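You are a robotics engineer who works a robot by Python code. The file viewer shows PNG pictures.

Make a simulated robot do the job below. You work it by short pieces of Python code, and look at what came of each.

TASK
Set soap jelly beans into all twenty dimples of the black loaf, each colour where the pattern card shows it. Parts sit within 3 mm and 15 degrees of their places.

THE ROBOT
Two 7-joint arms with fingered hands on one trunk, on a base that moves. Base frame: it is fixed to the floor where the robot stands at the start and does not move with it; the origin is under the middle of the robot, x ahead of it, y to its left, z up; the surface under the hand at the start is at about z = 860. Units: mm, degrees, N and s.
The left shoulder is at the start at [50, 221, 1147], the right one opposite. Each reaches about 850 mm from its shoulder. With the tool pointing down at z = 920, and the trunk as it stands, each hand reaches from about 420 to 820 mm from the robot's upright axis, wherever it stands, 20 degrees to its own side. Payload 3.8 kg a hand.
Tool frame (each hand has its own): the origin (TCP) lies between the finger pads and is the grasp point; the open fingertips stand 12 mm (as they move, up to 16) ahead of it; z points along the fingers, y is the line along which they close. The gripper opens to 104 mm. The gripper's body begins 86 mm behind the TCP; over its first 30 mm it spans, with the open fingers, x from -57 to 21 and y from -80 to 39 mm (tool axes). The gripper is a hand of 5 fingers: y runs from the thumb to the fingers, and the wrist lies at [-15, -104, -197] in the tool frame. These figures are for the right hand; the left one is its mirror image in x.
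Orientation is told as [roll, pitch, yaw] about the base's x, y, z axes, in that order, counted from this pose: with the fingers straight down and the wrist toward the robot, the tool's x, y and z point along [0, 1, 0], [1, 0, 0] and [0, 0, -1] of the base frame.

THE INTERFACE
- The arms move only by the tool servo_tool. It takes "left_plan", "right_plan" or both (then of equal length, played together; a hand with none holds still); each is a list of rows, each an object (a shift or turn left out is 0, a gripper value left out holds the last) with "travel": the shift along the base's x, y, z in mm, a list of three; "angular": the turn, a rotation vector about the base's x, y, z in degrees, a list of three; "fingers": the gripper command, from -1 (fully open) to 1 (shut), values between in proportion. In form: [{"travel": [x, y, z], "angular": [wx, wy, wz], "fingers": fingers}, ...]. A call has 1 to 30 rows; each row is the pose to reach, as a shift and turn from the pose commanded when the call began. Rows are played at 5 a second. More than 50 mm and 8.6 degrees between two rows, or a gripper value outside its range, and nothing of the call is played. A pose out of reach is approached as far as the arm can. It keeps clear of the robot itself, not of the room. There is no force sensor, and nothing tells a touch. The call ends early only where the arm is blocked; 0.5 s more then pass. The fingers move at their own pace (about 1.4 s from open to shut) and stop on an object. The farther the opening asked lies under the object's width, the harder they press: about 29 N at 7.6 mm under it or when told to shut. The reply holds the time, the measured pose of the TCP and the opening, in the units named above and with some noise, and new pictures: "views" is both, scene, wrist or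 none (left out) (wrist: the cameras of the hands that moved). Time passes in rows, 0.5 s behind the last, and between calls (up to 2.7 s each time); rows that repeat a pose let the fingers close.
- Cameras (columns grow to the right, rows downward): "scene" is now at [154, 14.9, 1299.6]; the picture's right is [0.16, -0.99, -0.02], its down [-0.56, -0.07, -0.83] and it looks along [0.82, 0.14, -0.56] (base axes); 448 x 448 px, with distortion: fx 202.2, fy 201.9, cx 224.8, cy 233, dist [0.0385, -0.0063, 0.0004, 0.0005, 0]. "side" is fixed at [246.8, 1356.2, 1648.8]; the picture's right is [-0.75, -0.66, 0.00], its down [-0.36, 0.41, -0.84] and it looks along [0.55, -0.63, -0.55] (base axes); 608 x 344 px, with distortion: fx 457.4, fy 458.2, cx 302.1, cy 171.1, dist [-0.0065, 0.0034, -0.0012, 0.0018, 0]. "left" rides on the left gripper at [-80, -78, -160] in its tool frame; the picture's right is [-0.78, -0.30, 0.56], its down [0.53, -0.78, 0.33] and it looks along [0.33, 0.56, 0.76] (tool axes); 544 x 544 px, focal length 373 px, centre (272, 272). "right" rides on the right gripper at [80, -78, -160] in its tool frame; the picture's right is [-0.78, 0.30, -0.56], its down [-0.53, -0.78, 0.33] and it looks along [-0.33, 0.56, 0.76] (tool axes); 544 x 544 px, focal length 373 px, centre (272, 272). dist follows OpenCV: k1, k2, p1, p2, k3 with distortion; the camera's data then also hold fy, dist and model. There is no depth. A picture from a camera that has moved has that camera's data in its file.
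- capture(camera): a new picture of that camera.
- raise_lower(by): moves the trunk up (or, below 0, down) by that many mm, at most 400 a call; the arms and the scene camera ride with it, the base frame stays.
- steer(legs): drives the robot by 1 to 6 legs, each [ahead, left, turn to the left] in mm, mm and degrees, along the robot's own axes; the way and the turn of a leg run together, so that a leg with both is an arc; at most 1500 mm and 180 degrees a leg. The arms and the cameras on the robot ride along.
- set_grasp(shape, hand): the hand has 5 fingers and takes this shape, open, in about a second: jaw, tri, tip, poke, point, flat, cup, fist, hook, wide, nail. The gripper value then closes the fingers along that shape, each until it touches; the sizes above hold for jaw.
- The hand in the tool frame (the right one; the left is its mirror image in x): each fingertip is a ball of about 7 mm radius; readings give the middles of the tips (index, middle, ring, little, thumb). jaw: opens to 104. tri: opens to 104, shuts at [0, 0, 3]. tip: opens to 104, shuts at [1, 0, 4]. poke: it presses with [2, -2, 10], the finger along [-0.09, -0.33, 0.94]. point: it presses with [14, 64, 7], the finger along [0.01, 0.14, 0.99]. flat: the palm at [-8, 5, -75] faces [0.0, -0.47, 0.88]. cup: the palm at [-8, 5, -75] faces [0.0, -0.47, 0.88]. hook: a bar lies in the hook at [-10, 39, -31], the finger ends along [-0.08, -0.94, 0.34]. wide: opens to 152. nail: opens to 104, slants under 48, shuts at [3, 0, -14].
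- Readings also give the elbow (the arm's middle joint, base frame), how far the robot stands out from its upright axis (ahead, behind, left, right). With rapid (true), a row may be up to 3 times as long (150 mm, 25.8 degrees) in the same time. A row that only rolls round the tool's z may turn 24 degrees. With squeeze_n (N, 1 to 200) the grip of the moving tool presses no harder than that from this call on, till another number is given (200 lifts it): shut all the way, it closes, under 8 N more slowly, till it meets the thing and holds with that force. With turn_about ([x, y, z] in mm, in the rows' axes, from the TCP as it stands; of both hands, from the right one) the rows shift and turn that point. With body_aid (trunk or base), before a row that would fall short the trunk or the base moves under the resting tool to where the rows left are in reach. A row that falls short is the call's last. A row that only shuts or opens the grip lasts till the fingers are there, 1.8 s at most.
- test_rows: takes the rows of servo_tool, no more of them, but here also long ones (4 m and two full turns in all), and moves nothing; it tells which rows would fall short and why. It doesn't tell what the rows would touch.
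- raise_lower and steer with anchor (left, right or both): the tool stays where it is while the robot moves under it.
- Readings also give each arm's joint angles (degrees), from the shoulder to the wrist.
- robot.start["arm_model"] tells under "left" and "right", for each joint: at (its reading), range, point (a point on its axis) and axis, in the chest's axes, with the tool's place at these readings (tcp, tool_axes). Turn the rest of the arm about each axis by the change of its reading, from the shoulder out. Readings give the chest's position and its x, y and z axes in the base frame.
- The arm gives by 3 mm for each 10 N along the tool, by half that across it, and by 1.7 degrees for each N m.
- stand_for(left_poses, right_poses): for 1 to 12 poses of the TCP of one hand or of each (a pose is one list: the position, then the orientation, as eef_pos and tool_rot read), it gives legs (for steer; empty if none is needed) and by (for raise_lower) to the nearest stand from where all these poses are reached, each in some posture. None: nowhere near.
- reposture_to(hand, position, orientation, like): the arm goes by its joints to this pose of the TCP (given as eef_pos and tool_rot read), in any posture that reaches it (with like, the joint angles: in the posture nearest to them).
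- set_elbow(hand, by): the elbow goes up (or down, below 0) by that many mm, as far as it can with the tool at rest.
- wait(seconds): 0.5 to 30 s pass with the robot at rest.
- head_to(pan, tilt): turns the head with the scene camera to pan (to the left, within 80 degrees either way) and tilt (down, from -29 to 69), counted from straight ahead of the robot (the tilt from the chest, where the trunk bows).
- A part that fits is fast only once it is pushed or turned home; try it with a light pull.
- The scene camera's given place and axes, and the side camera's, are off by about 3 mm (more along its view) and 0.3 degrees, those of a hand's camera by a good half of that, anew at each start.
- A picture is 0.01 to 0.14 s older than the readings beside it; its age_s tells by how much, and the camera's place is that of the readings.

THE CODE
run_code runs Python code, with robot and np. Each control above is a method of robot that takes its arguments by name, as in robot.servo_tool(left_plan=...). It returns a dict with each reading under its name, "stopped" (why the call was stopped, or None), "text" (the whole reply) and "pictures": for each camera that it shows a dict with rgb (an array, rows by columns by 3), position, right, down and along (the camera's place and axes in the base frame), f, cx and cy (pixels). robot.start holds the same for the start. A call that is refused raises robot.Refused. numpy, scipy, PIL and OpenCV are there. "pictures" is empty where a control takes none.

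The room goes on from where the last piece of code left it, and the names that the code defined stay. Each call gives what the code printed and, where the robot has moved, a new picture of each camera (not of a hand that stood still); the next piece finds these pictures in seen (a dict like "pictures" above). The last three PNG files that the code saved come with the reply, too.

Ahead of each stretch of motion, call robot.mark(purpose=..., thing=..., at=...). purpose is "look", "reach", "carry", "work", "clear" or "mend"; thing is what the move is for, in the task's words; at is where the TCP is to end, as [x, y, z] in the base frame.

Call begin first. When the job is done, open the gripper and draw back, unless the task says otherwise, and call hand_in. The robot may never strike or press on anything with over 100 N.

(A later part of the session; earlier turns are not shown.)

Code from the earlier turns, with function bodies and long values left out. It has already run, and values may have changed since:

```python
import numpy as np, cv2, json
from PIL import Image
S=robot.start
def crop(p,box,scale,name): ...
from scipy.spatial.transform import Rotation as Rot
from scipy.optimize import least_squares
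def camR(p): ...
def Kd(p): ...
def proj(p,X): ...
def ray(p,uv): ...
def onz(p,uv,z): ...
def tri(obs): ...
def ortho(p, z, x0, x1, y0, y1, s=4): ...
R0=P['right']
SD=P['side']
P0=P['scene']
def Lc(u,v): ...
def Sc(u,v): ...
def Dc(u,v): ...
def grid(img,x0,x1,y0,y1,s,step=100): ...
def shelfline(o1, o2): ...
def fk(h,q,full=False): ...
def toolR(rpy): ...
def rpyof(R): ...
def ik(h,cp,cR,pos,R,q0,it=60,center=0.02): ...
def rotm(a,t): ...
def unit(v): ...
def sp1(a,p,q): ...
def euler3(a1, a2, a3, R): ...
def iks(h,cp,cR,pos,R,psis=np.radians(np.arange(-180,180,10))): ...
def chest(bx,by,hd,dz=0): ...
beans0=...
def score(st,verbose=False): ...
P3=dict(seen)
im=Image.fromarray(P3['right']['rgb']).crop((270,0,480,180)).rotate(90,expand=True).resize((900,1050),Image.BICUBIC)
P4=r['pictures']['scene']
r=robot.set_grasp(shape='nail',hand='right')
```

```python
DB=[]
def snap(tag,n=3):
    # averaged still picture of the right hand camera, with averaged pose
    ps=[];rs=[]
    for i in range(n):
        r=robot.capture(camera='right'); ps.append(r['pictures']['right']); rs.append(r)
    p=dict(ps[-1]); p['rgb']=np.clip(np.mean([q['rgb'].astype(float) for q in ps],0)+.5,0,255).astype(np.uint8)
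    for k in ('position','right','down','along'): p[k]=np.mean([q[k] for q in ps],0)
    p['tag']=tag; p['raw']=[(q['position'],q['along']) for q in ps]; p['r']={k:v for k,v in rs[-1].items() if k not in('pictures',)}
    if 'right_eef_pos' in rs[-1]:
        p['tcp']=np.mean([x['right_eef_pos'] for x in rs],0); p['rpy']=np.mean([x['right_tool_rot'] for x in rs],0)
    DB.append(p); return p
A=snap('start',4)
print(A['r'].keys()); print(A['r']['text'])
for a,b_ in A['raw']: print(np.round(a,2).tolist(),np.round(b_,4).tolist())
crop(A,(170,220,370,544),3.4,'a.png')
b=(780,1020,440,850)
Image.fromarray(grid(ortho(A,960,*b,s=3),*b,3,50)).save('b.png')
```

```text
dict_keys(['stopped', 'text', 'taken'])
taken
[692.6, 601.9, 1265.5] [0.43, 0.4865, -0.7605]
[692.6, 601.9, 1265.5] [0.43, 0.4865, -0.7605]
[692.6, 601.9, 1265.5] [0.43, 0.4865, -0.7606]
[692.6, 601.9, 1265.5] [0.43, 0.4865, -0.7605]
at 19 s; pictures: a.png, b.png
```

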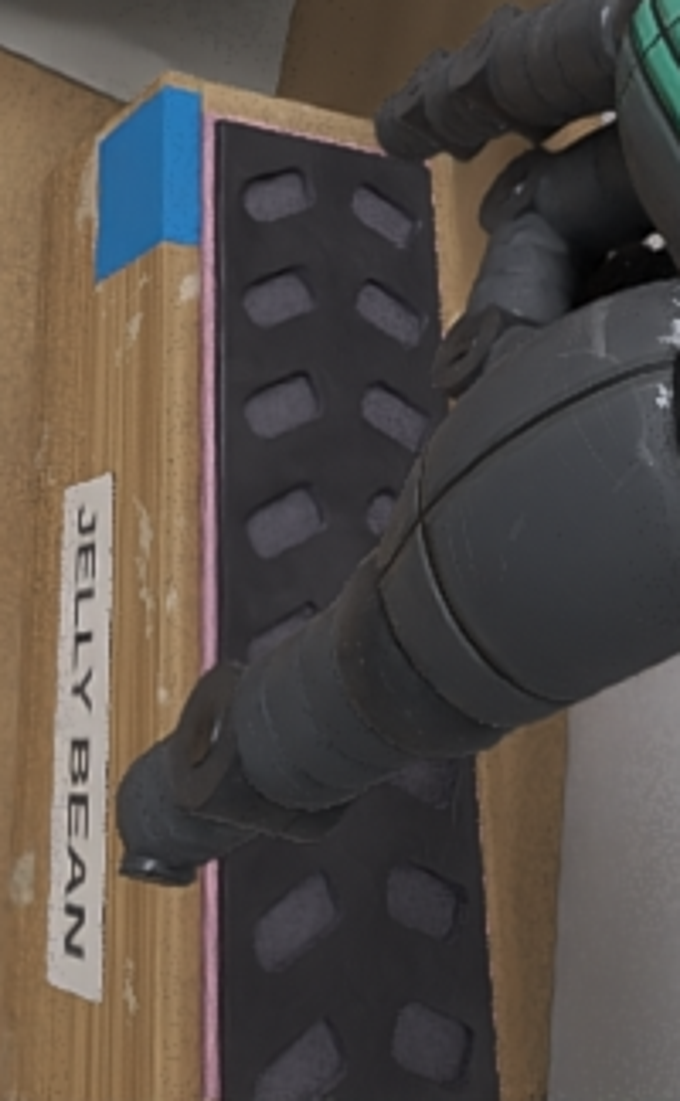

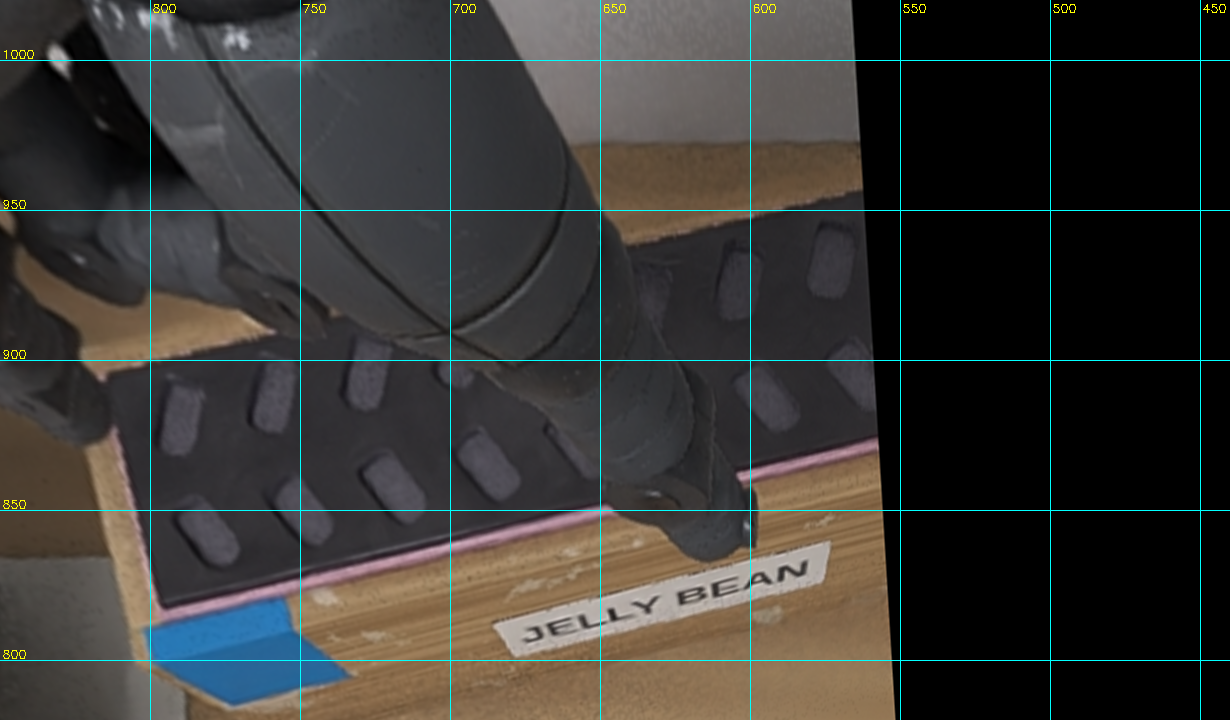

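```python
ST={'pos':np.array(r['right_eef_pos'],float),'R':toolR(r['right_tool_rot']),'g':-1.0,'r':r}
def gw(w): return float(np.clip(1-2*w/104.,-1,1))
def pathrows(pts,R1,g1=None,vmax=45,wmax=8.2,ramp=(0.35,0.7),rampend=(0.25,0.5,0.8),rspan=(0,1),gspan=(0,1),rad=40,dyaw=None):
    """polyline from the commanded pose through pts with rounded corners; rotation spread over rspan of the way"""
    P=[ST['pos']]+[np.array(p,float) for p in pts]; C=[P[0]]
    for i in range(1,len(P)-1):
        a,b,c=P[i-1],P[i],P[i+1]
        la=np.linalg.norm(b-a);lc=np.linalg.norm(c-b)
        ra=min(rad,la*(.6 if i==1 else .5));rc=min(rad,lc*(.6 if i==len(P)-2 else .5))
        s=b+(a-b)*ra/max(la,1e-6);e=b+(c-b)*rc/max(lc,1e-6)
        for t in np.linspace(0,1,12): C.append((1-t)**2*s+2*t*(1-t)*b+t*t*e)
    C.append(P[-1]);C=np.array(C); d=np.r_[0,np.cumsum(np.linalg.norm(np.diff(C,axis=0),axis=1)+1e-9)]
    u=np.linspace(0,1,600); X=np.stack([np.interp(u*d[-1],d,C[:,k]) for k in range(3)],1)
    fr=np.clip((u-rspan[0])/(rspan[1]-rspan[0]),0,1); fg=np.clip((u-gspan[0])/(gspan[1]-gspan[0]),0,1)
    if dyaw is None: dyaw=(rpyof(R1)[2]-rpyof(ST['R'])[2]+180)%360-180
    rest=Rot.from_matrix(Rot.from_euler('z',-dyaw,degrees=True).as_matrix()@R1@ST['R'].T).as_rotvec()
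    ang=abs(dyaw)+np.degrees(np.linalg.norm(rest))
    cost=np.r_[0,np.cumsum(np.maximum(np.linalg.norm(np.diff(X,axis=0),axis=1)/vmax,np.diff(fr)*ang/wmax)+1e-9)]
    T=cost[-1]; n=1
    while True:
        w=np.ones(n)
        for i,v in enumerate(ramp[:n]): w[i]=min(w[i],v)
        for i,v in enumerate(rampend[:n]): w[n-1-i]=min(w[n-1-i],v)
        if w.sum()>=T-1e-6: break
        n+=1
    cs=np.cumsum(w)/w.sum()*T; uu=np.interp(cs,cost,u); uu[-1]=1
    if g1 is None: g1=ST['g']
    out=[]
    for t in uu:
        f=np.interp(t,u,fr)
        Rr=Rot.from_euler('z',dyaw*f,degrees=True).as_matrix()@Rot.from_rotvec(rest*f).as_matrix()@ST['R']
        out.append((np.array([np.interp(t,u,X[:,k]) for k in range(3)]),Rr,ST['g']+(g1-ST['g'])*np.interp(t,u,fg)))
    return out
def torows(poses):
    return [{'travel':[float(v) for v in p-ST['pos']],'angular':[float(v) for v in Rot.from_matrix(R@ST['R'].T).as_rotvec(degrees=True)],'fingers':float(g)} for p,R,g in poses]
def test(poses): return robot.test_rows(right_plan=torows(poses[:30]))['text']
def play(poses,**kw):
    while poses:
        ch,poses=poses[:30],poses[30:]
        r=robot.servo_tool(right_plan=torows(ch),**kw)
        ST.update(pos=np.array(ch[-1][0]),R=ch[-1][1],g=ch[-1][2],r=r)
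        print('t',r['time'],'rows',len(ch),'cmd',ST['pos'].round(1),rpyof(ST['R']).round(1),'meas',r['right_eef_pos'],r['right_tool_rot'],'w',r['right_grip_width'],'tips',r['right_fingertips'][0],r['right_fingertips'][4],'q',r['right_joint angles'],'stopped',r['stopped'])
        if r['stopped'] or 'short' in r['text']:
            print(r['text']); raise RuntimeError('stopped')
    return r
def snap(tag,n=2):
    ps=[robot.capture(camera='right')['pictures']['right'] for i in range(n)]
    p=dict(ps[-1]); p['rgb']=np.clip(np.mean([q['rgb'].astype(float) for q in ps],0)+.5,0,255).astype(np.uint8)
    for k in ('position','right','down','along'): p[k]=np.mean([q[k] for q in ps],0)
    p['tag']=tag; p['r']={k:v for k,v in ST['r'].items() if k!='pictures'}; p['cmd']=(ST['pos'].copy(),ST['R'].copy())
    DB.append(p); return p
A['r']={k:v for k,v in r.items() if k!='pictures'}
ps=pathrows([(760,330,1040),(748,160,960)],toolR([0,0,90]),gw(22),rad=120)
print(len(ps),test(ps))
```

```text
15 every row is in reach
right fingertips at the last pose, as now bent (base frame): [[749.0, 219.0, 957.0], [758.0, 158.0, 1006.0], [774.0, 154.0, 1014.0], [784.0, 152.0, 1020.0], [749.0, 101.0, 957.0]]
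at 21 s; pictures: scene, side
```

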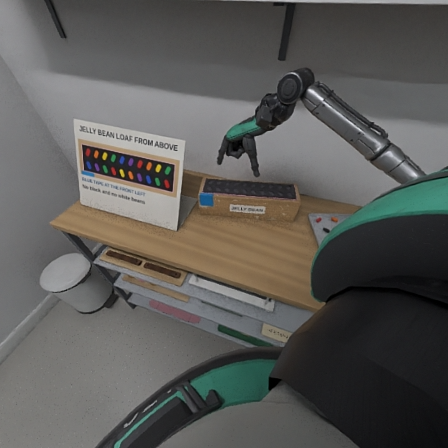

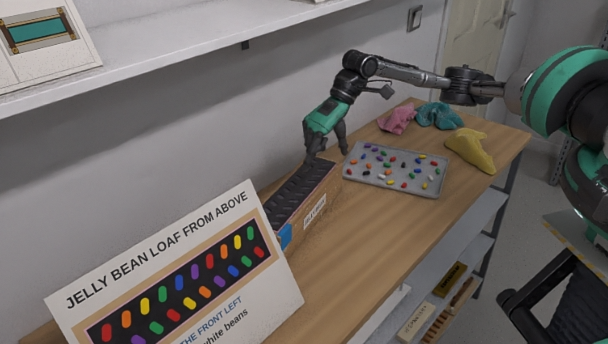

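```python
robot.mark(purpose="reach",thing="red jelly bean",at=[748,158,940])
play(pathrows([(765,370,1040)],toolR([0,0,85]),gw(24)))
B=snap('mid')
play(pathrows([(752,200,990),(748,158,940)],toolR([0,0,90]),gw(24)))
C=snap('pre1')
crop(B,(0,0,544,544),2,'a.png'); crop(C,(0,0,544,544),2,'b.png')
```

```text
t 23.8 rows 10 cmd [ 765.  370. 1040.] [ 0.  0. 85.] meas [765.1, 369.0, 1040.0] [-0.3, -0.2, 84.9] w 26.5 tips [3.6, 18.5, -14.2] [1.9, -21.4, -15.1] q [-31.5, 34.2, 69.0, 114.2, 85.2, -99.7, -51.9] stopped None
t 26.5 rows 8 cmd [748. 158. 940.] [ 0.  0. 90.] meas [747.4, 157.9, 939.6] [-0.3, 0.1, 90.1] w 24.1 tips [1.7, 18.1, -13.3] [2.4, -20.3, -14.8] q [-46.4, 30.6, 78.7, 82.1, 90.1, -101.2, -95.4] stopped None
at 27 s; pictures: scene, right, side, a.png, b.png
```

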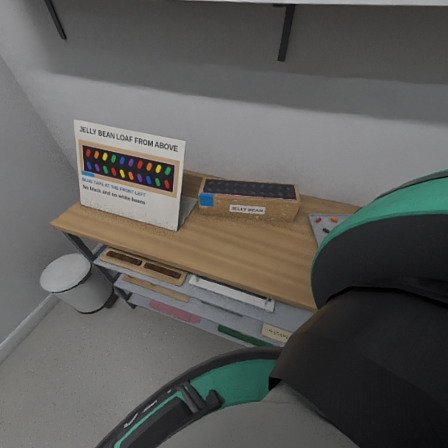

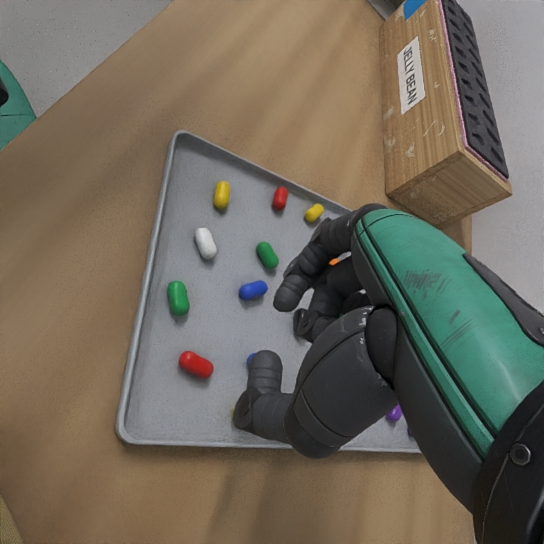

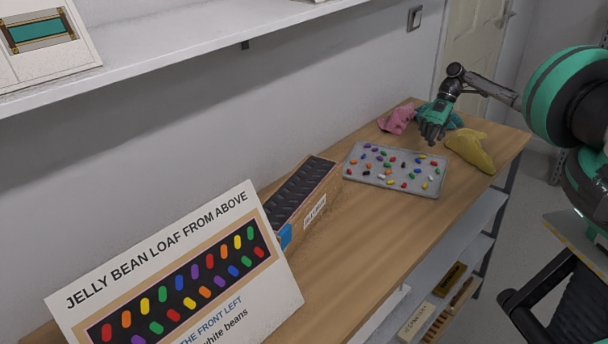

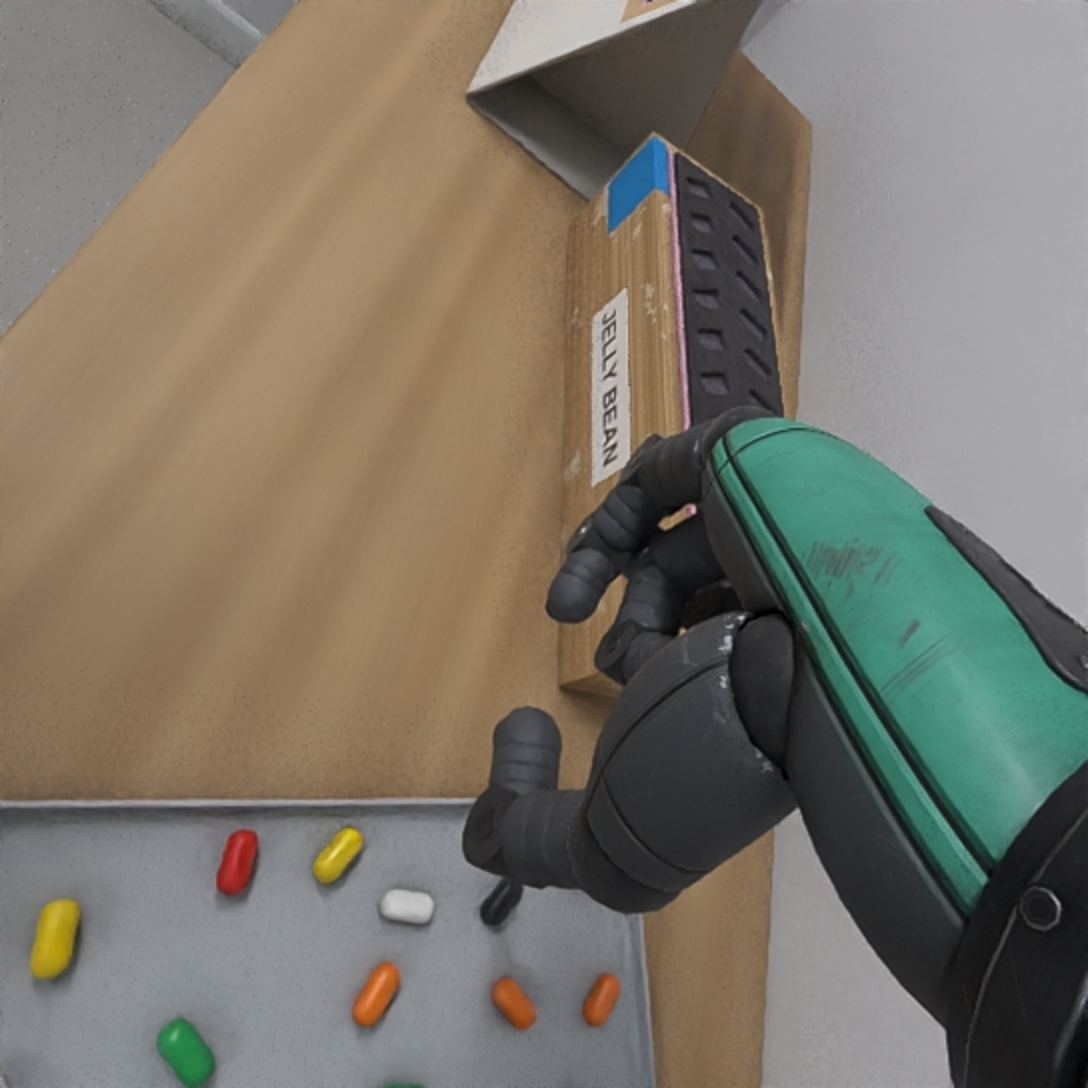

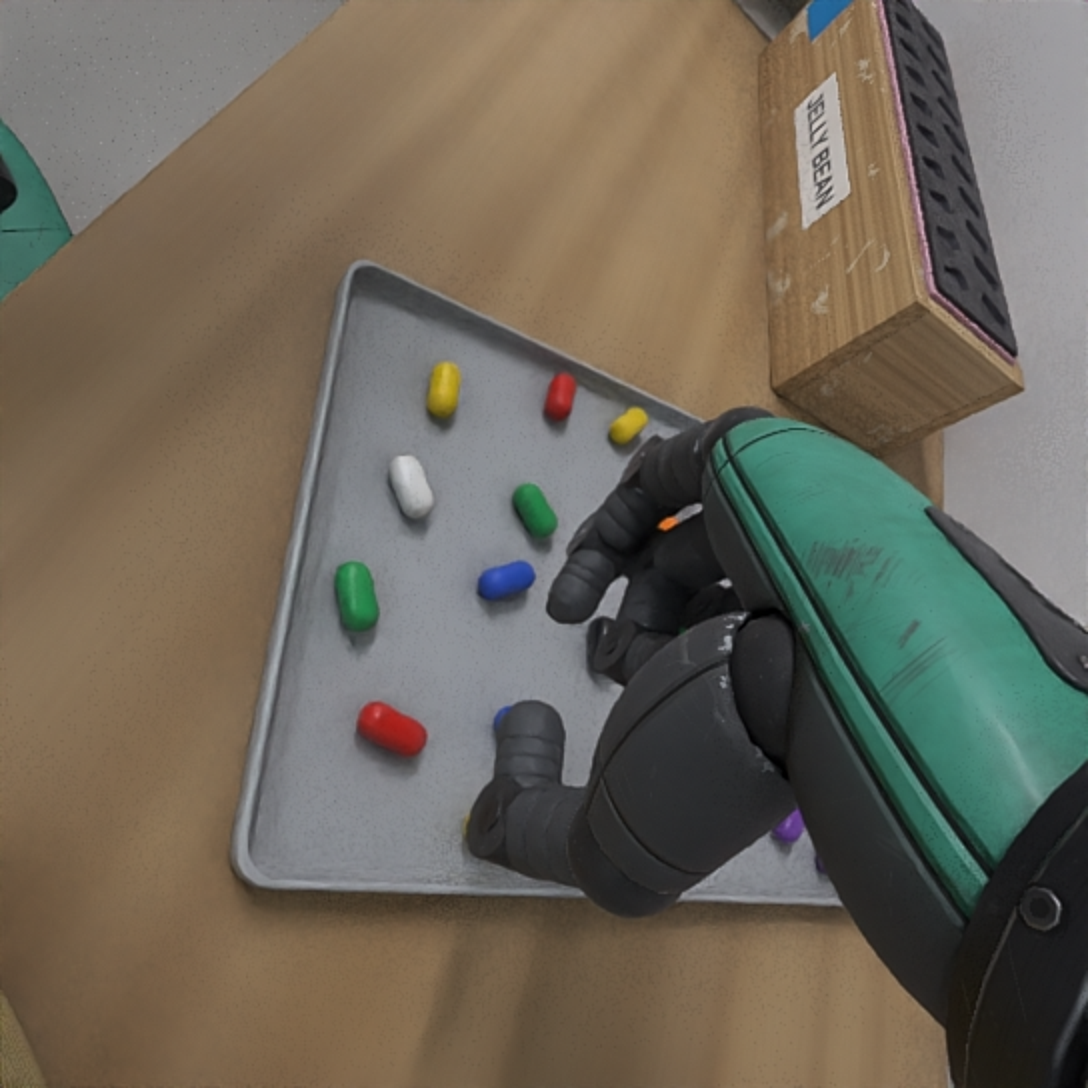

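```python
def toolpose(p):
    r_=p['r']; return np.array(r_['right_eef_pos'],float),toolR(r_['right_tool_rot'])
for p in (A,B,C):
    t,Rt=toolpose(p); print(p['tag'],(Rt.T@(p['position']-t)).round(2),(camR(p)@Rt).round(4).tolist())
def incam(p):
    t,Rt=toolpose(p); q=dict(p); q['position']=Rt.T@(p['position']-t)
    for k in ('right','down','along'): q[k]=Rt.T@p[k]
    return q
Ct=incam(C)
def onx(q,uv,x):
    v=ray(q,uv); t=(x-q['position'][0])/v[:,0]; return q['position']+v*t[:,None]
print('thumb IP',onx(Ct,[[248,413]],1),'thumb MCP',onx(Ct,[[318,425]],0),'index DIP',onx(Ct,[[298,273]],2),'PIP',onx(Ct,[[326,240]],3))
im=np.array(crop(C,(210,200,370,460),4,'a.png'))
for tp in (C['r']['right_fingertips'][0],C['r']['right_fingertips'][4]):
    uv=proj(Ct,tp)[0]; d=np.linalg.norm(np.array(tp)-Ct['position'])
    c=((uv+.5-[210,200])*4).astype(int); cv2.circle(im,tuple(int(v) for v in c),int(7*373/d*4),(0,255,255),1); print(uv,d)
Image.fromarray(im).save('a.png')
crop(A,(190,200,370,500),3.5,'b.png')
```

```text
start [  80.2  -76.2 -160. ] [[-0.775, 0.2963, -0.5582], [-0.5357, -0.7765, 0.3317], [-0.3351, 0.5561, 0.7605]]
mid [  81.6  -77.4 -160.1] [[-0.7772, 0.2954, -0.5556], [-0.5337, -0.7773, 0.3332], [-0.3335, 0.5555, 0.7617]]
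pre1 [  80.   -77.5 -160.6] [[-0.7756, 0.2961, -0.5575], [-0.5345, -0.7778, 0.3305], [-0.3358, 0.5544, 0.7615]]
thumb IP [[  1.  -38.4 -11.3]] thumb MCP [[  0.  -44.1 -58.7]] index DIP [[  2.   36.7 -16.4]] PIP [[  3.   49.6 -35.7]]
[285.5 303.5] 192.27599989637878
[262.8 371.8] 174.78797816125618
at 27 s; pictures: a.png, b.png
```

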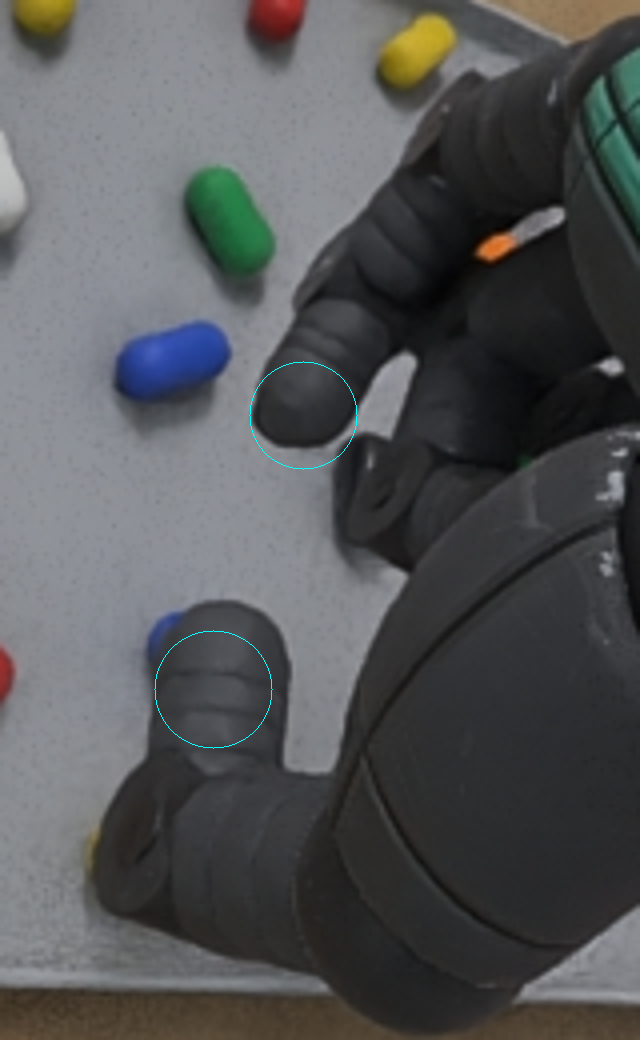

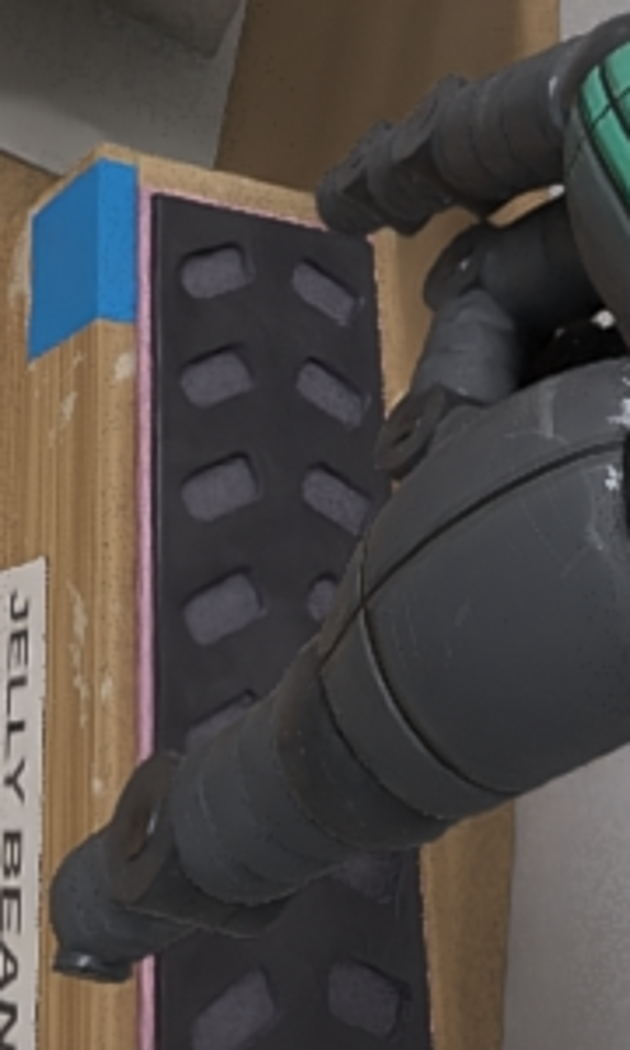

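```python
HUE={'R':(170,6),'O':(7,17),'Y':(19,34),'G':(58,88),'B':(102,122),'P':(125,152)}
def contour(p,col,X,win=26,U=4,thr=None):
    uv=proj(p,X)[0]; d=np.linalg.norm(np.array(X)-p['position']); w=int(win*373/d)+3
    u0,v0=int(uv[0])-w,int(uv[1])-w; H,W=p['rgb'].shape[:2]
    if not(0<uv[0]<W and 0<uv[1]<H): return None
    u0=max(u0,0);v0=max(v0,0); sub=p['rgb'][v0:int(uv[1])+w,u0:int(uv[0])+w]
    big=cv2.resize(sub,None,fx=U,fy=U,interpolation=cv2.INTER_CUBIC)
    hsv=cv2.cvtColor(big,cv2.COLOR_RGB2HSV).astype(float); h=hsv[...,0]; lo,hi=HUE[col]
    ok=(h>=lo)&(h<=hi) if lo<hi else (h>=lo)|(h<=hi)
    f=big.astype(float); sat=(f.max(2)-f.min(2))/(f.max(2)+25)
    core=ok&(sat>0.38 if col not in 'OY' else sat>0.55)
    n,lab,stt,cen=cv2.connectedComponentsWithStats(core.astype(np.uint8))
    if n<2: return None
    c0=(uv+.5-[u0,v0])*U; cand=[i for i in range(1,n) if stt[i,4]>(U*373/d)**2*25]
    if not cand: return None
    i=min(cand,key=lambda i:np.linalg.norm(cen[i]-c0))
    if np.linalg.norm(cen[i]-c0)>U*373/d*14: return None
    s0=np.percentile(sat[lab==i],60); near=cv2.dilate((lab==i).astype(np.uint8),np.ones((4*U+1,4*U+1),np.uint8))>0
    m=(near&(sat>(thr or 0.55)*s0)).astype(np.uint8); n2,l2=cv2.connectedComponents(m); m=(l2==np.bincount(l2[lab==i]).argmax()).astype(np.uint8)
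    cs,_=cv2.findContours(m,cv2.RETR_EXTERNAL,cv2.CHAIN_APPROX_NONE); c=max(cs,key=len)[:,0,:].astype(float)
    c=(c+.5)/U-.5+[u0,v0]; c=c[::3]
    return c[(c[:,0]>1)&(c[:,0]<W-2)&(c[:,1]>1)&(c[:,1]<H-2)]
def capdist(o,v,c,a,hl):
    w=c-o; wp=w-v*(v@w)[:,None]; ap=a-v*(v@a)[:,None]
    t=np.clip(-(wp*ap).sum(1)/((ap*ap).sum(1)+1e-9),-hl,hl)
    return np.linalg.norm(wp+ap*t[:,None],axis=1)
def axv(a,el=0): a=np.radians(a);el=np.radians(el); return np.array([np.cos(a)*np.cos(el),np.sin(a)*np.cos(el),np.sin(el)])
def fitcap(obs,x0,free):
    x0=np.array(x0,float); rays=[(p['position'],ray(p,c)) for p,c in obs]
    def res(z):
        x=x0.copy(); x[free]=z
        return np.concatenate([capdist(o,v,x[:3],axv(x[3],x[6] if len(x)>6 else 0),x[4]/2-x[5])-x[5] for o,v in rays])
    s=least_squares(res,x0[free],loss='soft_l1',f_scale=.25); x=x0.copy(); x[free]=s.x
    return x,float(np.sqrt(np.mean(res(s.x)**2)))
BE=[{'c':c,'x':np.array([x,y,866,a,23,5.5],float)} for c,x,y,a in beans0]
for i,bn in enumerate(BE):
    obs=[]
    for p in (B,C):
        c=contour(p,bn['c'],bn['x'][:3])
        if c is not None and len(c)>30:
            obs.append((p,c)); x,e=fitcap([(p,c)],bn['x'],[0,1,3,4,5]); print(i,bn['c'],p['tag'],x.round(1),round(e,2))
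    if len(obs)==2:
        x,e=fitcap(obs,bn['x'],[0,1,2,3,4,5]); print('   both',x.round(1),round(e,2))
```

```text
1 P pre1 [933.2 200.7 866.   55.2  18.1   4.4] 0.49
3 O mid [940.7 314.4 866.   65.1  24.    6. ] 0.11
5 O mid [891.6 303.  866.  -28.8  24.3   5.8] 0.11
10 O mid [825.2 293.2 866.   73.4  23.9   6.1] 0.16
10 O pre1 [826.4 301.9 866.   53.5  11.8   3.6] 0.19
   both [824.9 293.2 866.8  73.5  23.9   5.9] 1.33
11 Y mid [789.5 338.  866.   67.6  24.4   6. ] 0.15
11 Y pre1 [789.7 338.4 866.   70.8  25.2   5.8] 0.13
   both [789.5 338.  866.3  69.   24.6   5.9] 0.2
12 R mid [751.3 324.  866.  -81.5  23.8   5.9] 0.12
12 R pre1 [751.5 325.  866.  -82.8  24.7   5.8] 0.13
   both [751.1 323.9 867.  -81.8  23.9   5.9] 0.16
13 G mid [760.8 261.6 866.  -32.3  23.8   5.6] 0.11
13 G pre1 [761.  262.4 866.  -32.6  23.    6. ] 0.18
   both [760.6 261.7 867.  -32.3  23.4   5.7] 0.22
14 B pre1 [761.  226.4 866.   48.4  25.    5.8] 0.17
17 R pre1 [743.5 154.  866.    0.1  23.8   5.8] 0.13
18 G pre1 [712.4 188.2 866.  -50.9  23.5   5.8] 0.11
19 Y mid [703.6 285.2 866.  -72.7  24.    5.9] 0.14
19 Y pre1 [704.  285.8 866.  -73.5  24.6   5.8] 0.12
   both [703.7 285.2 866.8 -72.9  24.1   5.8] 0.2
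at 27 s; pictures: none, as the robot has not moved
```

```python
robot.mark(purpose="reach",thing="red jelly bean",at=[743.5,154,872])
r=robot.set_grasp(shape='tip',hand='right'); ST['g']=-1.0; ST['r']=r
print(r['right_eef_pos'],r['right_grip_width'],r['right_fingertips'])
play(pathrows([(743.5,154,897)],toolR([0,0,90]),gw(22),vmax=10))
D=snap('pre1b')
print(ST['r']['right_fingertips'])
Dt=incam(D)
im=np.array(crop(D,(180,220,380,460),4,'a.png'))
for tp in (D['r']['right_fingertips'][0],D['r']['right_fingertips'][4]):
    uv=proj(Dt,tp)[0]; d=np.linalg.norm(np.array(tp)-Dt['position'])
    c=((uv+.5-[180,220])*4).astype(int); cv2.circle(im,tuple(int(v) for v in c),int(7*373/d*4),(0,255,255),1); print(uv,d)
Image.fromarray(im).save('a.png')
```

```text
[747.4, 157.9, 939.7] 91.3 [[0.2, 56.0, 2.7], [-8.6, -4.2, -47.3], [-24.7, -6.5, -54.6], [-36.6, -10.0, -61.8], [1.3, -58.1, 2.0]]
t 29.4 rows 7 cmd [743.5 154.  897. ] [ 0.  0. 90.] meas [744.7, 154.0, 897.0] [-0.2, 0.1, 90.0] w 26.5 tips [-0.4, 16.4, 2.6] [-0.5, -20.3, 3.4] q [-44.2, 29.6, 74.6, 77.5, 87.8, -98.0, -100.4] stopped None
[[-0.4, 16.4, 2.6], [-8.6, -4.2, -47.3], [-24.7, -6.5, -54.6], [-37.2, -7.2, -62.1], [-0.5, -20.3, 3.4]]
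[272.1 319.1] 205.66899512789254
[249.3 382.5] 192.5209487767482
at 29 s; pictures: scene, right, side, a.png
```

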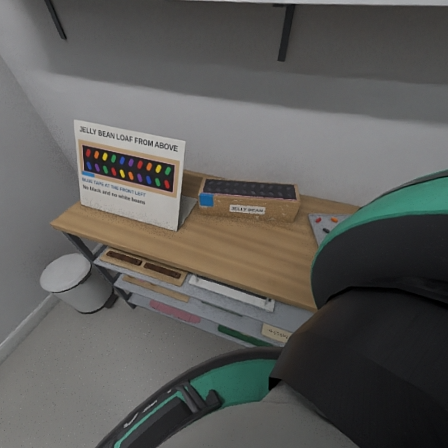

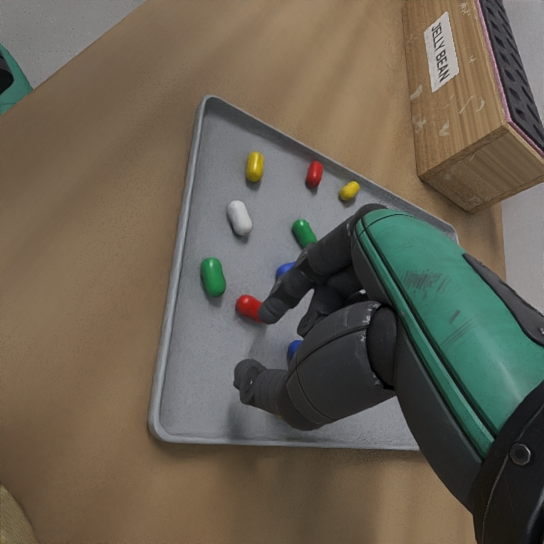

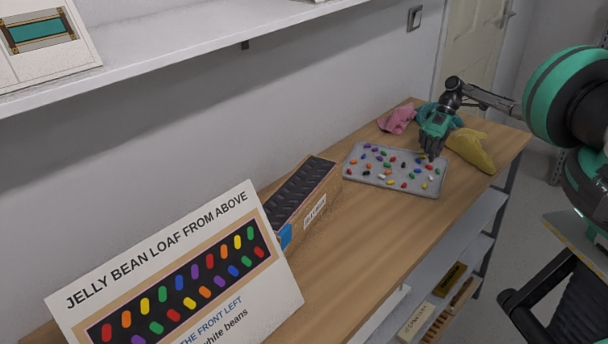

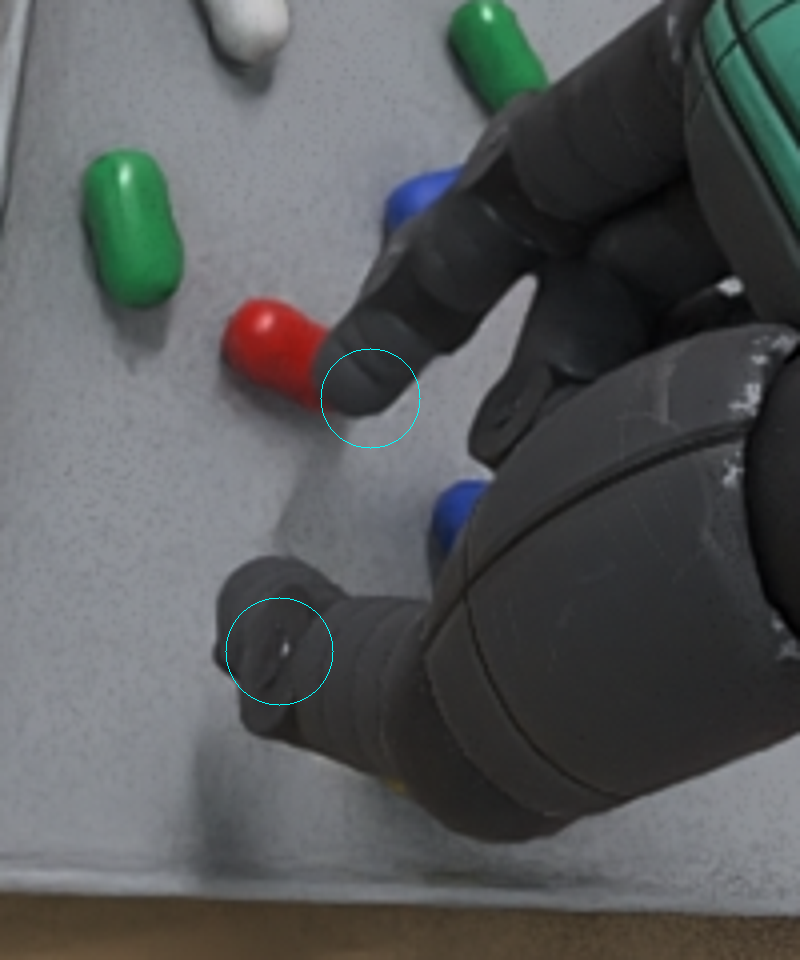

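```python
r=robot.wait(seconds=0.5); ST['r']=r
print(r['right_eef_pos'],r['right_tool_rot'],r['right_grip_width'],r['right_fingertips'])
D=snap('pre1c',3); Dt=incam(D); print(Dt['position'])
def showtips(p,box,sc,name,q=None):
    q=q or incam(p); im=np.array(crop(p,box,sc,name))
    for tp in (p['r']['right_fingertips'][0],p['r']['right_fingertips'][4]):
        uv=proj(q,tp)[0]; d=np.linalg.norm(np.array(tp)-q['position'])
        c=((uv+.5-box[:2])*sc).astype(int); cv2.circle(im,tuple(int(v) for v in c),int(7*373/d*sc),(0,255,255),1); print(uv,d,c)
    im=(255*(im/255.)**.7).astype(np.uint8)
    Image.fromarray(im).save(name)
showtips(D,(210,280,330,420),7,'a.png')
showtips(A,(180,220,330,500),4,'b.png')
R0['r']=S; showtips(R0,(180,220,330,500),4,'c.png')
for i,bn in enumerate(BE):
    if i not in (11,12,18,19): continue
    obs=[(p,contour(p,bn['c'],bn['x'][:3])) for p in (B,C,D)]; obs=[o for o in obs if o[1] is not None and len(o[1])>30]
    x,e=fitcap(obs,bn['x'],[0,1,2,3,4,5]); print(i,len(obs),x.round(1),round(e,2))
```

```text
[744.7, 154.0, 897.1] [-0.2, 0.1, 90.0] 20.1 [[0.4, 15.8, 4.4], [-8.6, -4.2, -47.3], [-24.7, -6.5, -54.6], [-35.4, -8.6, -61.9], [1.2, -17.4, 2.7]]
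[  81.5  -77.1 -161.3]
[268.7 320. ] 206.52012692678275 [414 283]
[249.1 375.2] 192.08330503801034 [276 669]
[292.1 258.4] 225.56210515740332 [450 155]
[218.  466.8] 181.6090254792458 [153 989]
[282.1 252.4] 226.06552984269052 [410 131]
[217.6 461.4] 183.68016307101448 [152 967]
11 3 [788.9 337.8 867.7  68.7  24.3   5.8] 0.46
12 3 [750.8 323.9 867.8 -82.4  23.9   5.8] 0.37
18 2 [710.9 185.6 872.2 -51.3  23.1   5.6] 0.25
19 3 [703.5 285.3 867.6 -73.   24.    5.8] 0.32
at 30 s; pictures: scene, right, side, a.png, b.png, c.png
```

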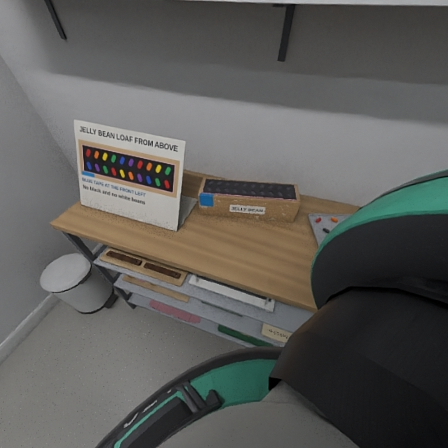

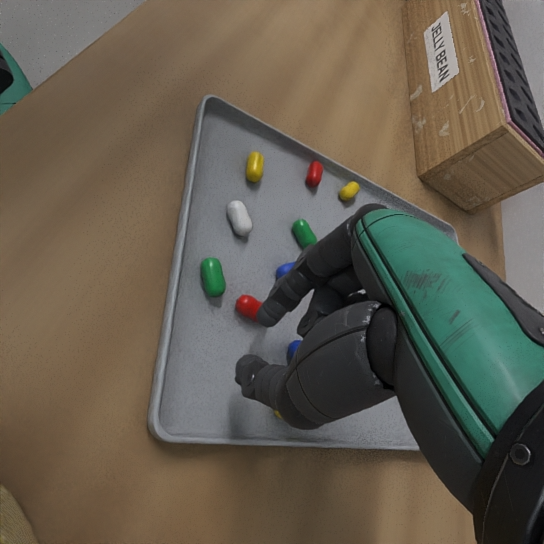

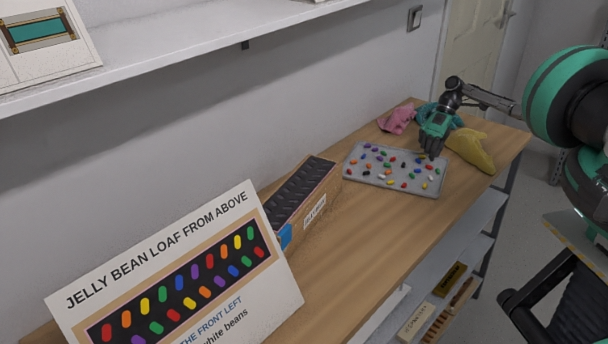

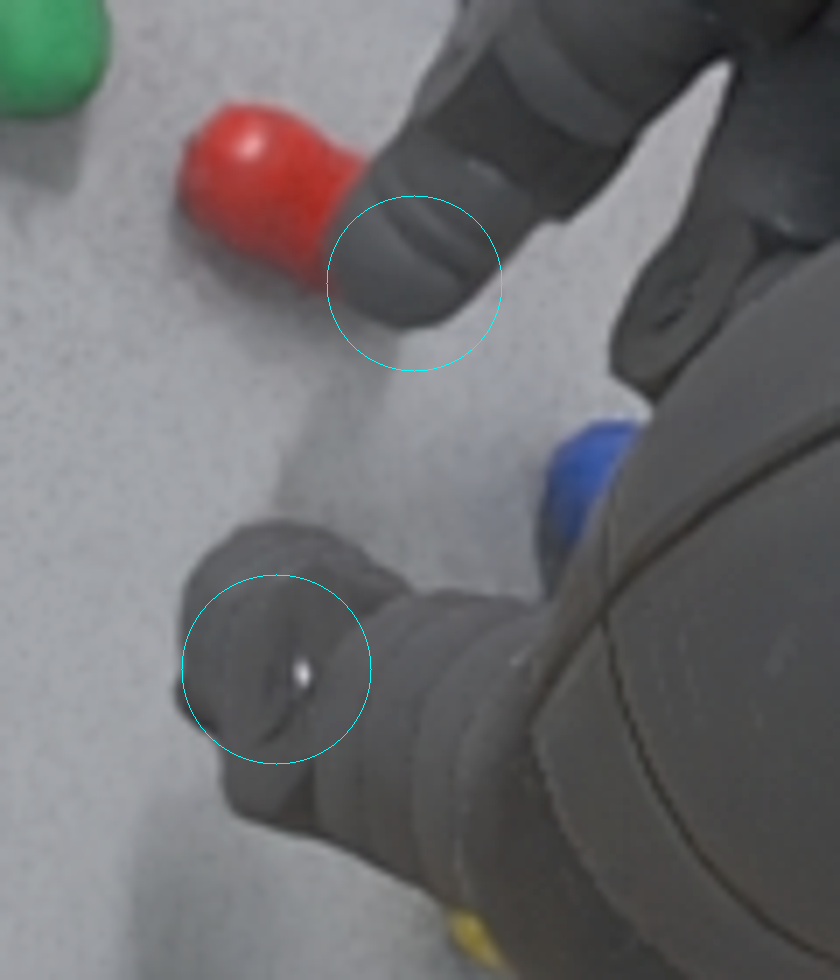

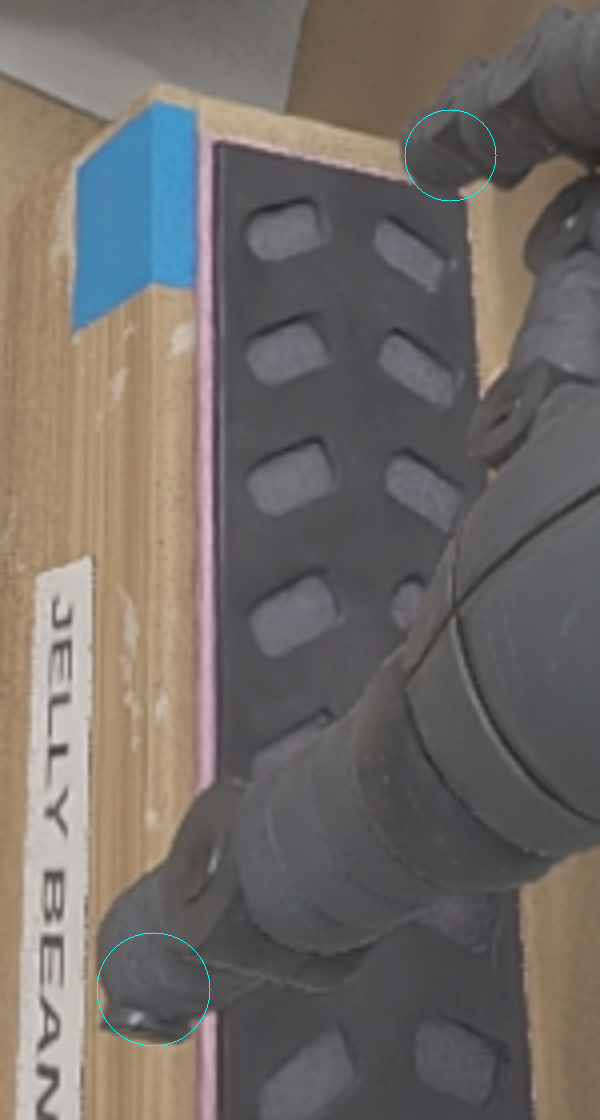

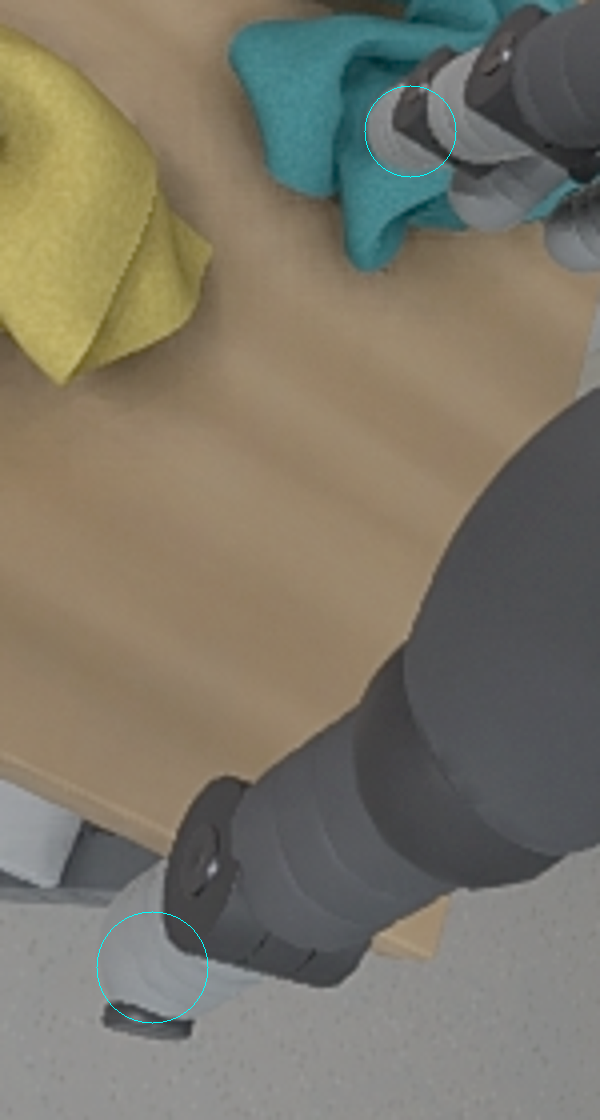

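```python
np.set_printoptions(precision=2)
Rct=np.mean([camR(p)@toolpose(p)[1] for p in (A,B,C,D,R0)],0); u_,s_,vt_=np.linalg.svd(Rct); Rct=u_@vt_
for p in (B,C,DB[-2],D):
    t,Rt=toolpose(p); tc,Rc=p['cmd']
    Rimp=camR(p).T@Rct   # tool rotation implied by the camera data
    timp=p['position']-Rimp@np.array([80,-78,-160])
    print(p['tag'],'meas-cmd',t-tc,Rot.from_matrix(Rt@Rc.T).as_rotvec(degrees=True),' cam-implied - cmd',timp-tc,Rot.from_matrix(Rimp@Rc.T).as_rotvec(degrees=True))
def withpose(p,t,Rt,off=(80,-78,-160),Rc=None):
    q=dict(p); q['position']=t+Rt@np.array(off,float); M=(Rct if Rc is None else Rc)@Rt.T; q['right'],q['down'],q['along']=M; return q
for nm,f in (('given',lambda p:p),('meas',lambda p:withpose(p,*toolpose(p))),('cmd',lambda p:withpose(p,*p['cmd']))):
    print(nm)
    for i in (12,13,18,19):
        bn=BE[i]; o=[]
        for p in (B,C,D):
            c=contour(p,bn['c'],bn['x'][:3])
            if c is not None and len(c)>30 and not(i==13 and p is D): o.append(fitcap([(f(p),c)],np.r_[bn['x'][:2],867,bn['x'][3],24,5.85],[0,1,3])[0][:2])
        print(i,*o)
```

```text
mid meas-cmd [ 0.1 -1.   0. ] [ 0.17 -0.32 -0.1 ]  cam-implied - cmd [-1.66 -0.19 -0.02] [ 0.22 -0.2  -0.15]
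pre1 meas-cmd [-0.6 -0.1 -0.4] [-0.1 -0.3  0.1]  cam-implied - cmd [-0.37  0.16  0.2 ] [-0.15 -0.35  0.04]
pre1b meas-cmd [1.2 0.  0. ] [-0.1 -0.2  0. ]  cam-implied - cmd [-0.45  1.07  1.26] [-0.07 -0.19  0.05]
pre1c meas-cmd [1.2 0.  0.1] [-0.1 -0.2  0. ]  cam-implied - cmd [-0.38  1.06  1.39] [-0.08 -0.21  0.06]
given
12 [751.03 323.98] [751.17 323.96] [750.99 325.86]
13 [760.57 261.62] [760.65 261.62]
18 [712.18 187.73] [711.95 188.89]
19 [703.52 285.29] [703.86 284.87] [703.49 286.58]
meas
12 [753.18 323.02] [750.54 323.28] [752.09 323.01]
13 [762.78 260.66] [760.04 261.02]
18 [711.75 187.25] [713.23 187.09]
19 [705.69 284.3 ] [703.37 284.23] [704.91 284.09]
cmd
12 [752.25 323.49] [751.29 324.2 ] [750.86 323.28]
13 [762.  261.1] [760.64 261.63]
18 [712.14 187.83] [711.94 187.18]
19 [704.83 284.64] [703.94 285.28] [703.66 284.43]
at 30 s; pictures: none, as the robot has not moved
```

```python
CAMOFF=np.array([80,-78,-160.])
def fused(p):
    t,Rt=toolpose(p); tc,Rc=p['cmd']; Rimp=camR(p).T@Rct; timp=p['position']-Rimp@np.array([80,-78,-160.])
    tt=.4*tc+.3*t+.3*timp; RR=Rot.from_matrix(np.array([Rt,Rimp,Rc])).mean([.4,.4,.2]).as_matrix(); return tt,RR
def cam(p): return withpose(p,*fused(p),off=CAMOFF)
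def camt(p): return withpose(p,np.zeros(3),np.eye(3),off=CAMOFF)
play(pathrows([(743.6,154,872.3)],toolR([0,0,90]),vmax=10))
E=snap('low1'); showtips(E,(200,280,330,420),6,'a.png',camt(E))
c=contour(E,'R',(743.5,154,867)); print(fitcap([(cam(E),c)],[743.5,154,867,0,24,5.85],[0,1,3]))
```

```text
t 31.4 rows 5 cmd [743.6 154.  872.3] [ 0.  0. 90.] meas [744.6, 155.1, 876.1] [-0.4, 0.0, 90.1] w 20.5 tips [-0.4, 16.2, 4.3] [-0.2, -20.0, 2.8] q [-42.7, 29.7, 72.6, 74.5, 86.8, -96.3, -103.1] stopped None
[269.75 316.4 ] 205.74812271318544 [421 221]
[249.  377.7] 190.5252739139876 [296 589]
Traceback (most recent call last):
  File "code25", line 10, in <module>
    c=contour(E,'R',(743.5,154,867)); print(fitcap([(cam(E),c)],[743.5,154,867,0,24,5.85],[0,1,3]))
                                            ~~~~~~^^^^^^^^^^^^^^^^^^^^^^^^^^^^^^^^^^^^^^^^^^^^^^^^
  File "code21", line 30, in fitcap
    x0=np.array(x0,float); rays=[(p['position'],ray(p,c)) for p,c in obs]
                                                ~~~^^^^^
  File "code3", line 17, in ray
    K,d=Kd(p); uv=np.array(uv,float).reshape(-1,1,2)
                  ~~~~~~~~~~~~~~~~~~~~~~~~~~^^^^^^^^
ValueError: cannot reshape array of size 1 into shape (1,2)
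at 31 s; pictures: scene, right, side, a.png
```

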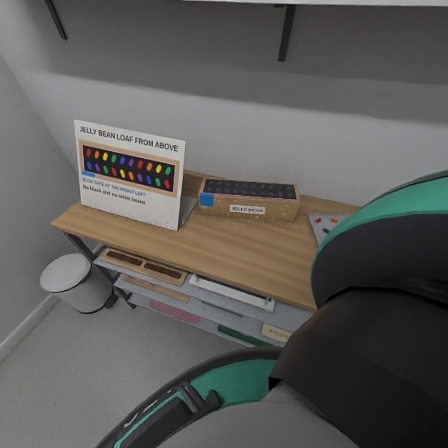

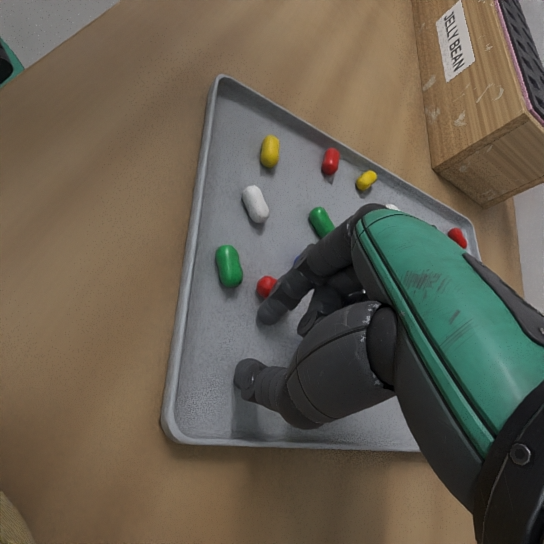

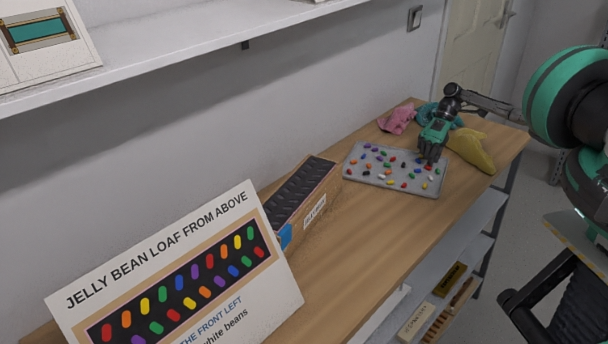

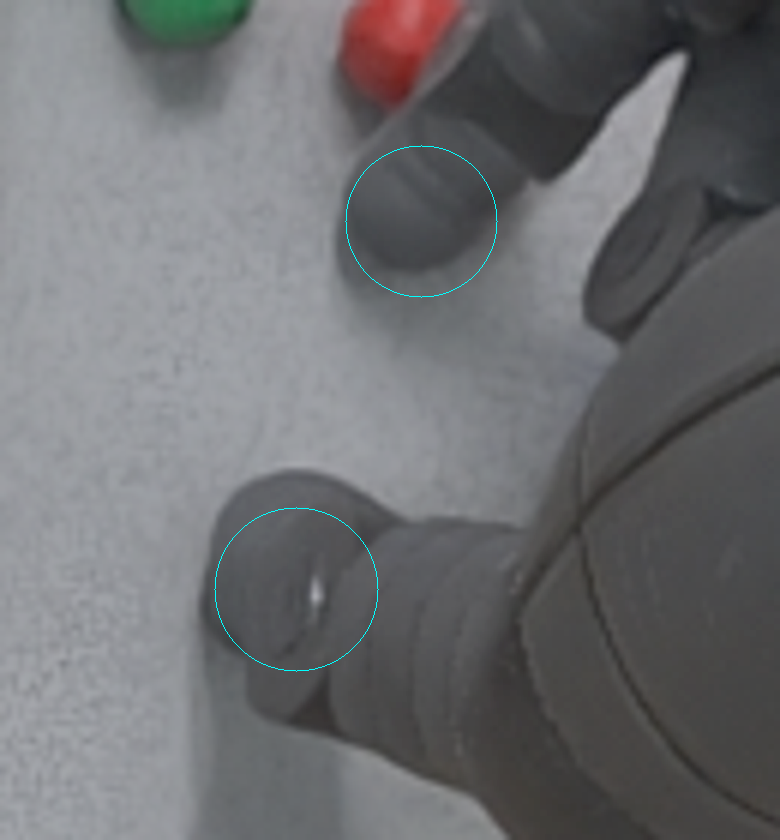

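```python
t,Rt=fused(E); Rimp=camR(E).T@Rct; print('fused',t,'cam implied',E['position']-Rimp@np.array([80,-78,-160.]))
for i in (11,12,13,18,19):
    bn=BE[i]; o=[]
    for p in (B,C,D,E):
        c=contour(p,bn['c'],bn['x'][:3])
        if c is not None and len(c)>30 and not(i==13 and p['tag'] in('pre1c','low1')): o.append(fitcap([(cam(p),c)],np.r_[bn['x'][:2],867,bn['x'][3],24,5.85],[0,1,3])[0][[0,1,3]])
    print(i,*o)
b=(680,820,90,260)
ims=[grid(ortho(cam(p),867,*b,s=3.5),*b,3.5,20) for p in (C,DB[-3],D,E)]
Image.fromarray(np.vstack([np.hstack(ims[:2]),np.hstack(ims[2:])])).save('a.png')
print([p['tag'] for p in DB])
```

```text
fused [744.   154.98 875.19] cam implied [743.94 156.15 878.15]
11 [790.45 337.59  67.72] [788.96 336.98  71.02] [789.29 337.64  69.07] [788.26 334.35  68.79]
12 [752.29 323.62 -81.49] [751.05 323.75 -82.31] [751.25 323.9  -83.4 ] [750.79 321.17 -84.14]
13 [761.9  261.25 -33.11] [760.51 261.4  -32.52]
18 [712.1  187.56 -51.04] [712.34 187.63 -52.2 ] [712.15 186.69 -52.42]
19 [704.81 284.88 -72.69] [703.78 284.71 -73.24] [703.98 284.88 -73.16] [703.83 283.   -73.88]
['start', 'mid', 'pre1', 'pre1b', 'pre1c', 'low1']
at 31 s; pictures: a.png
```

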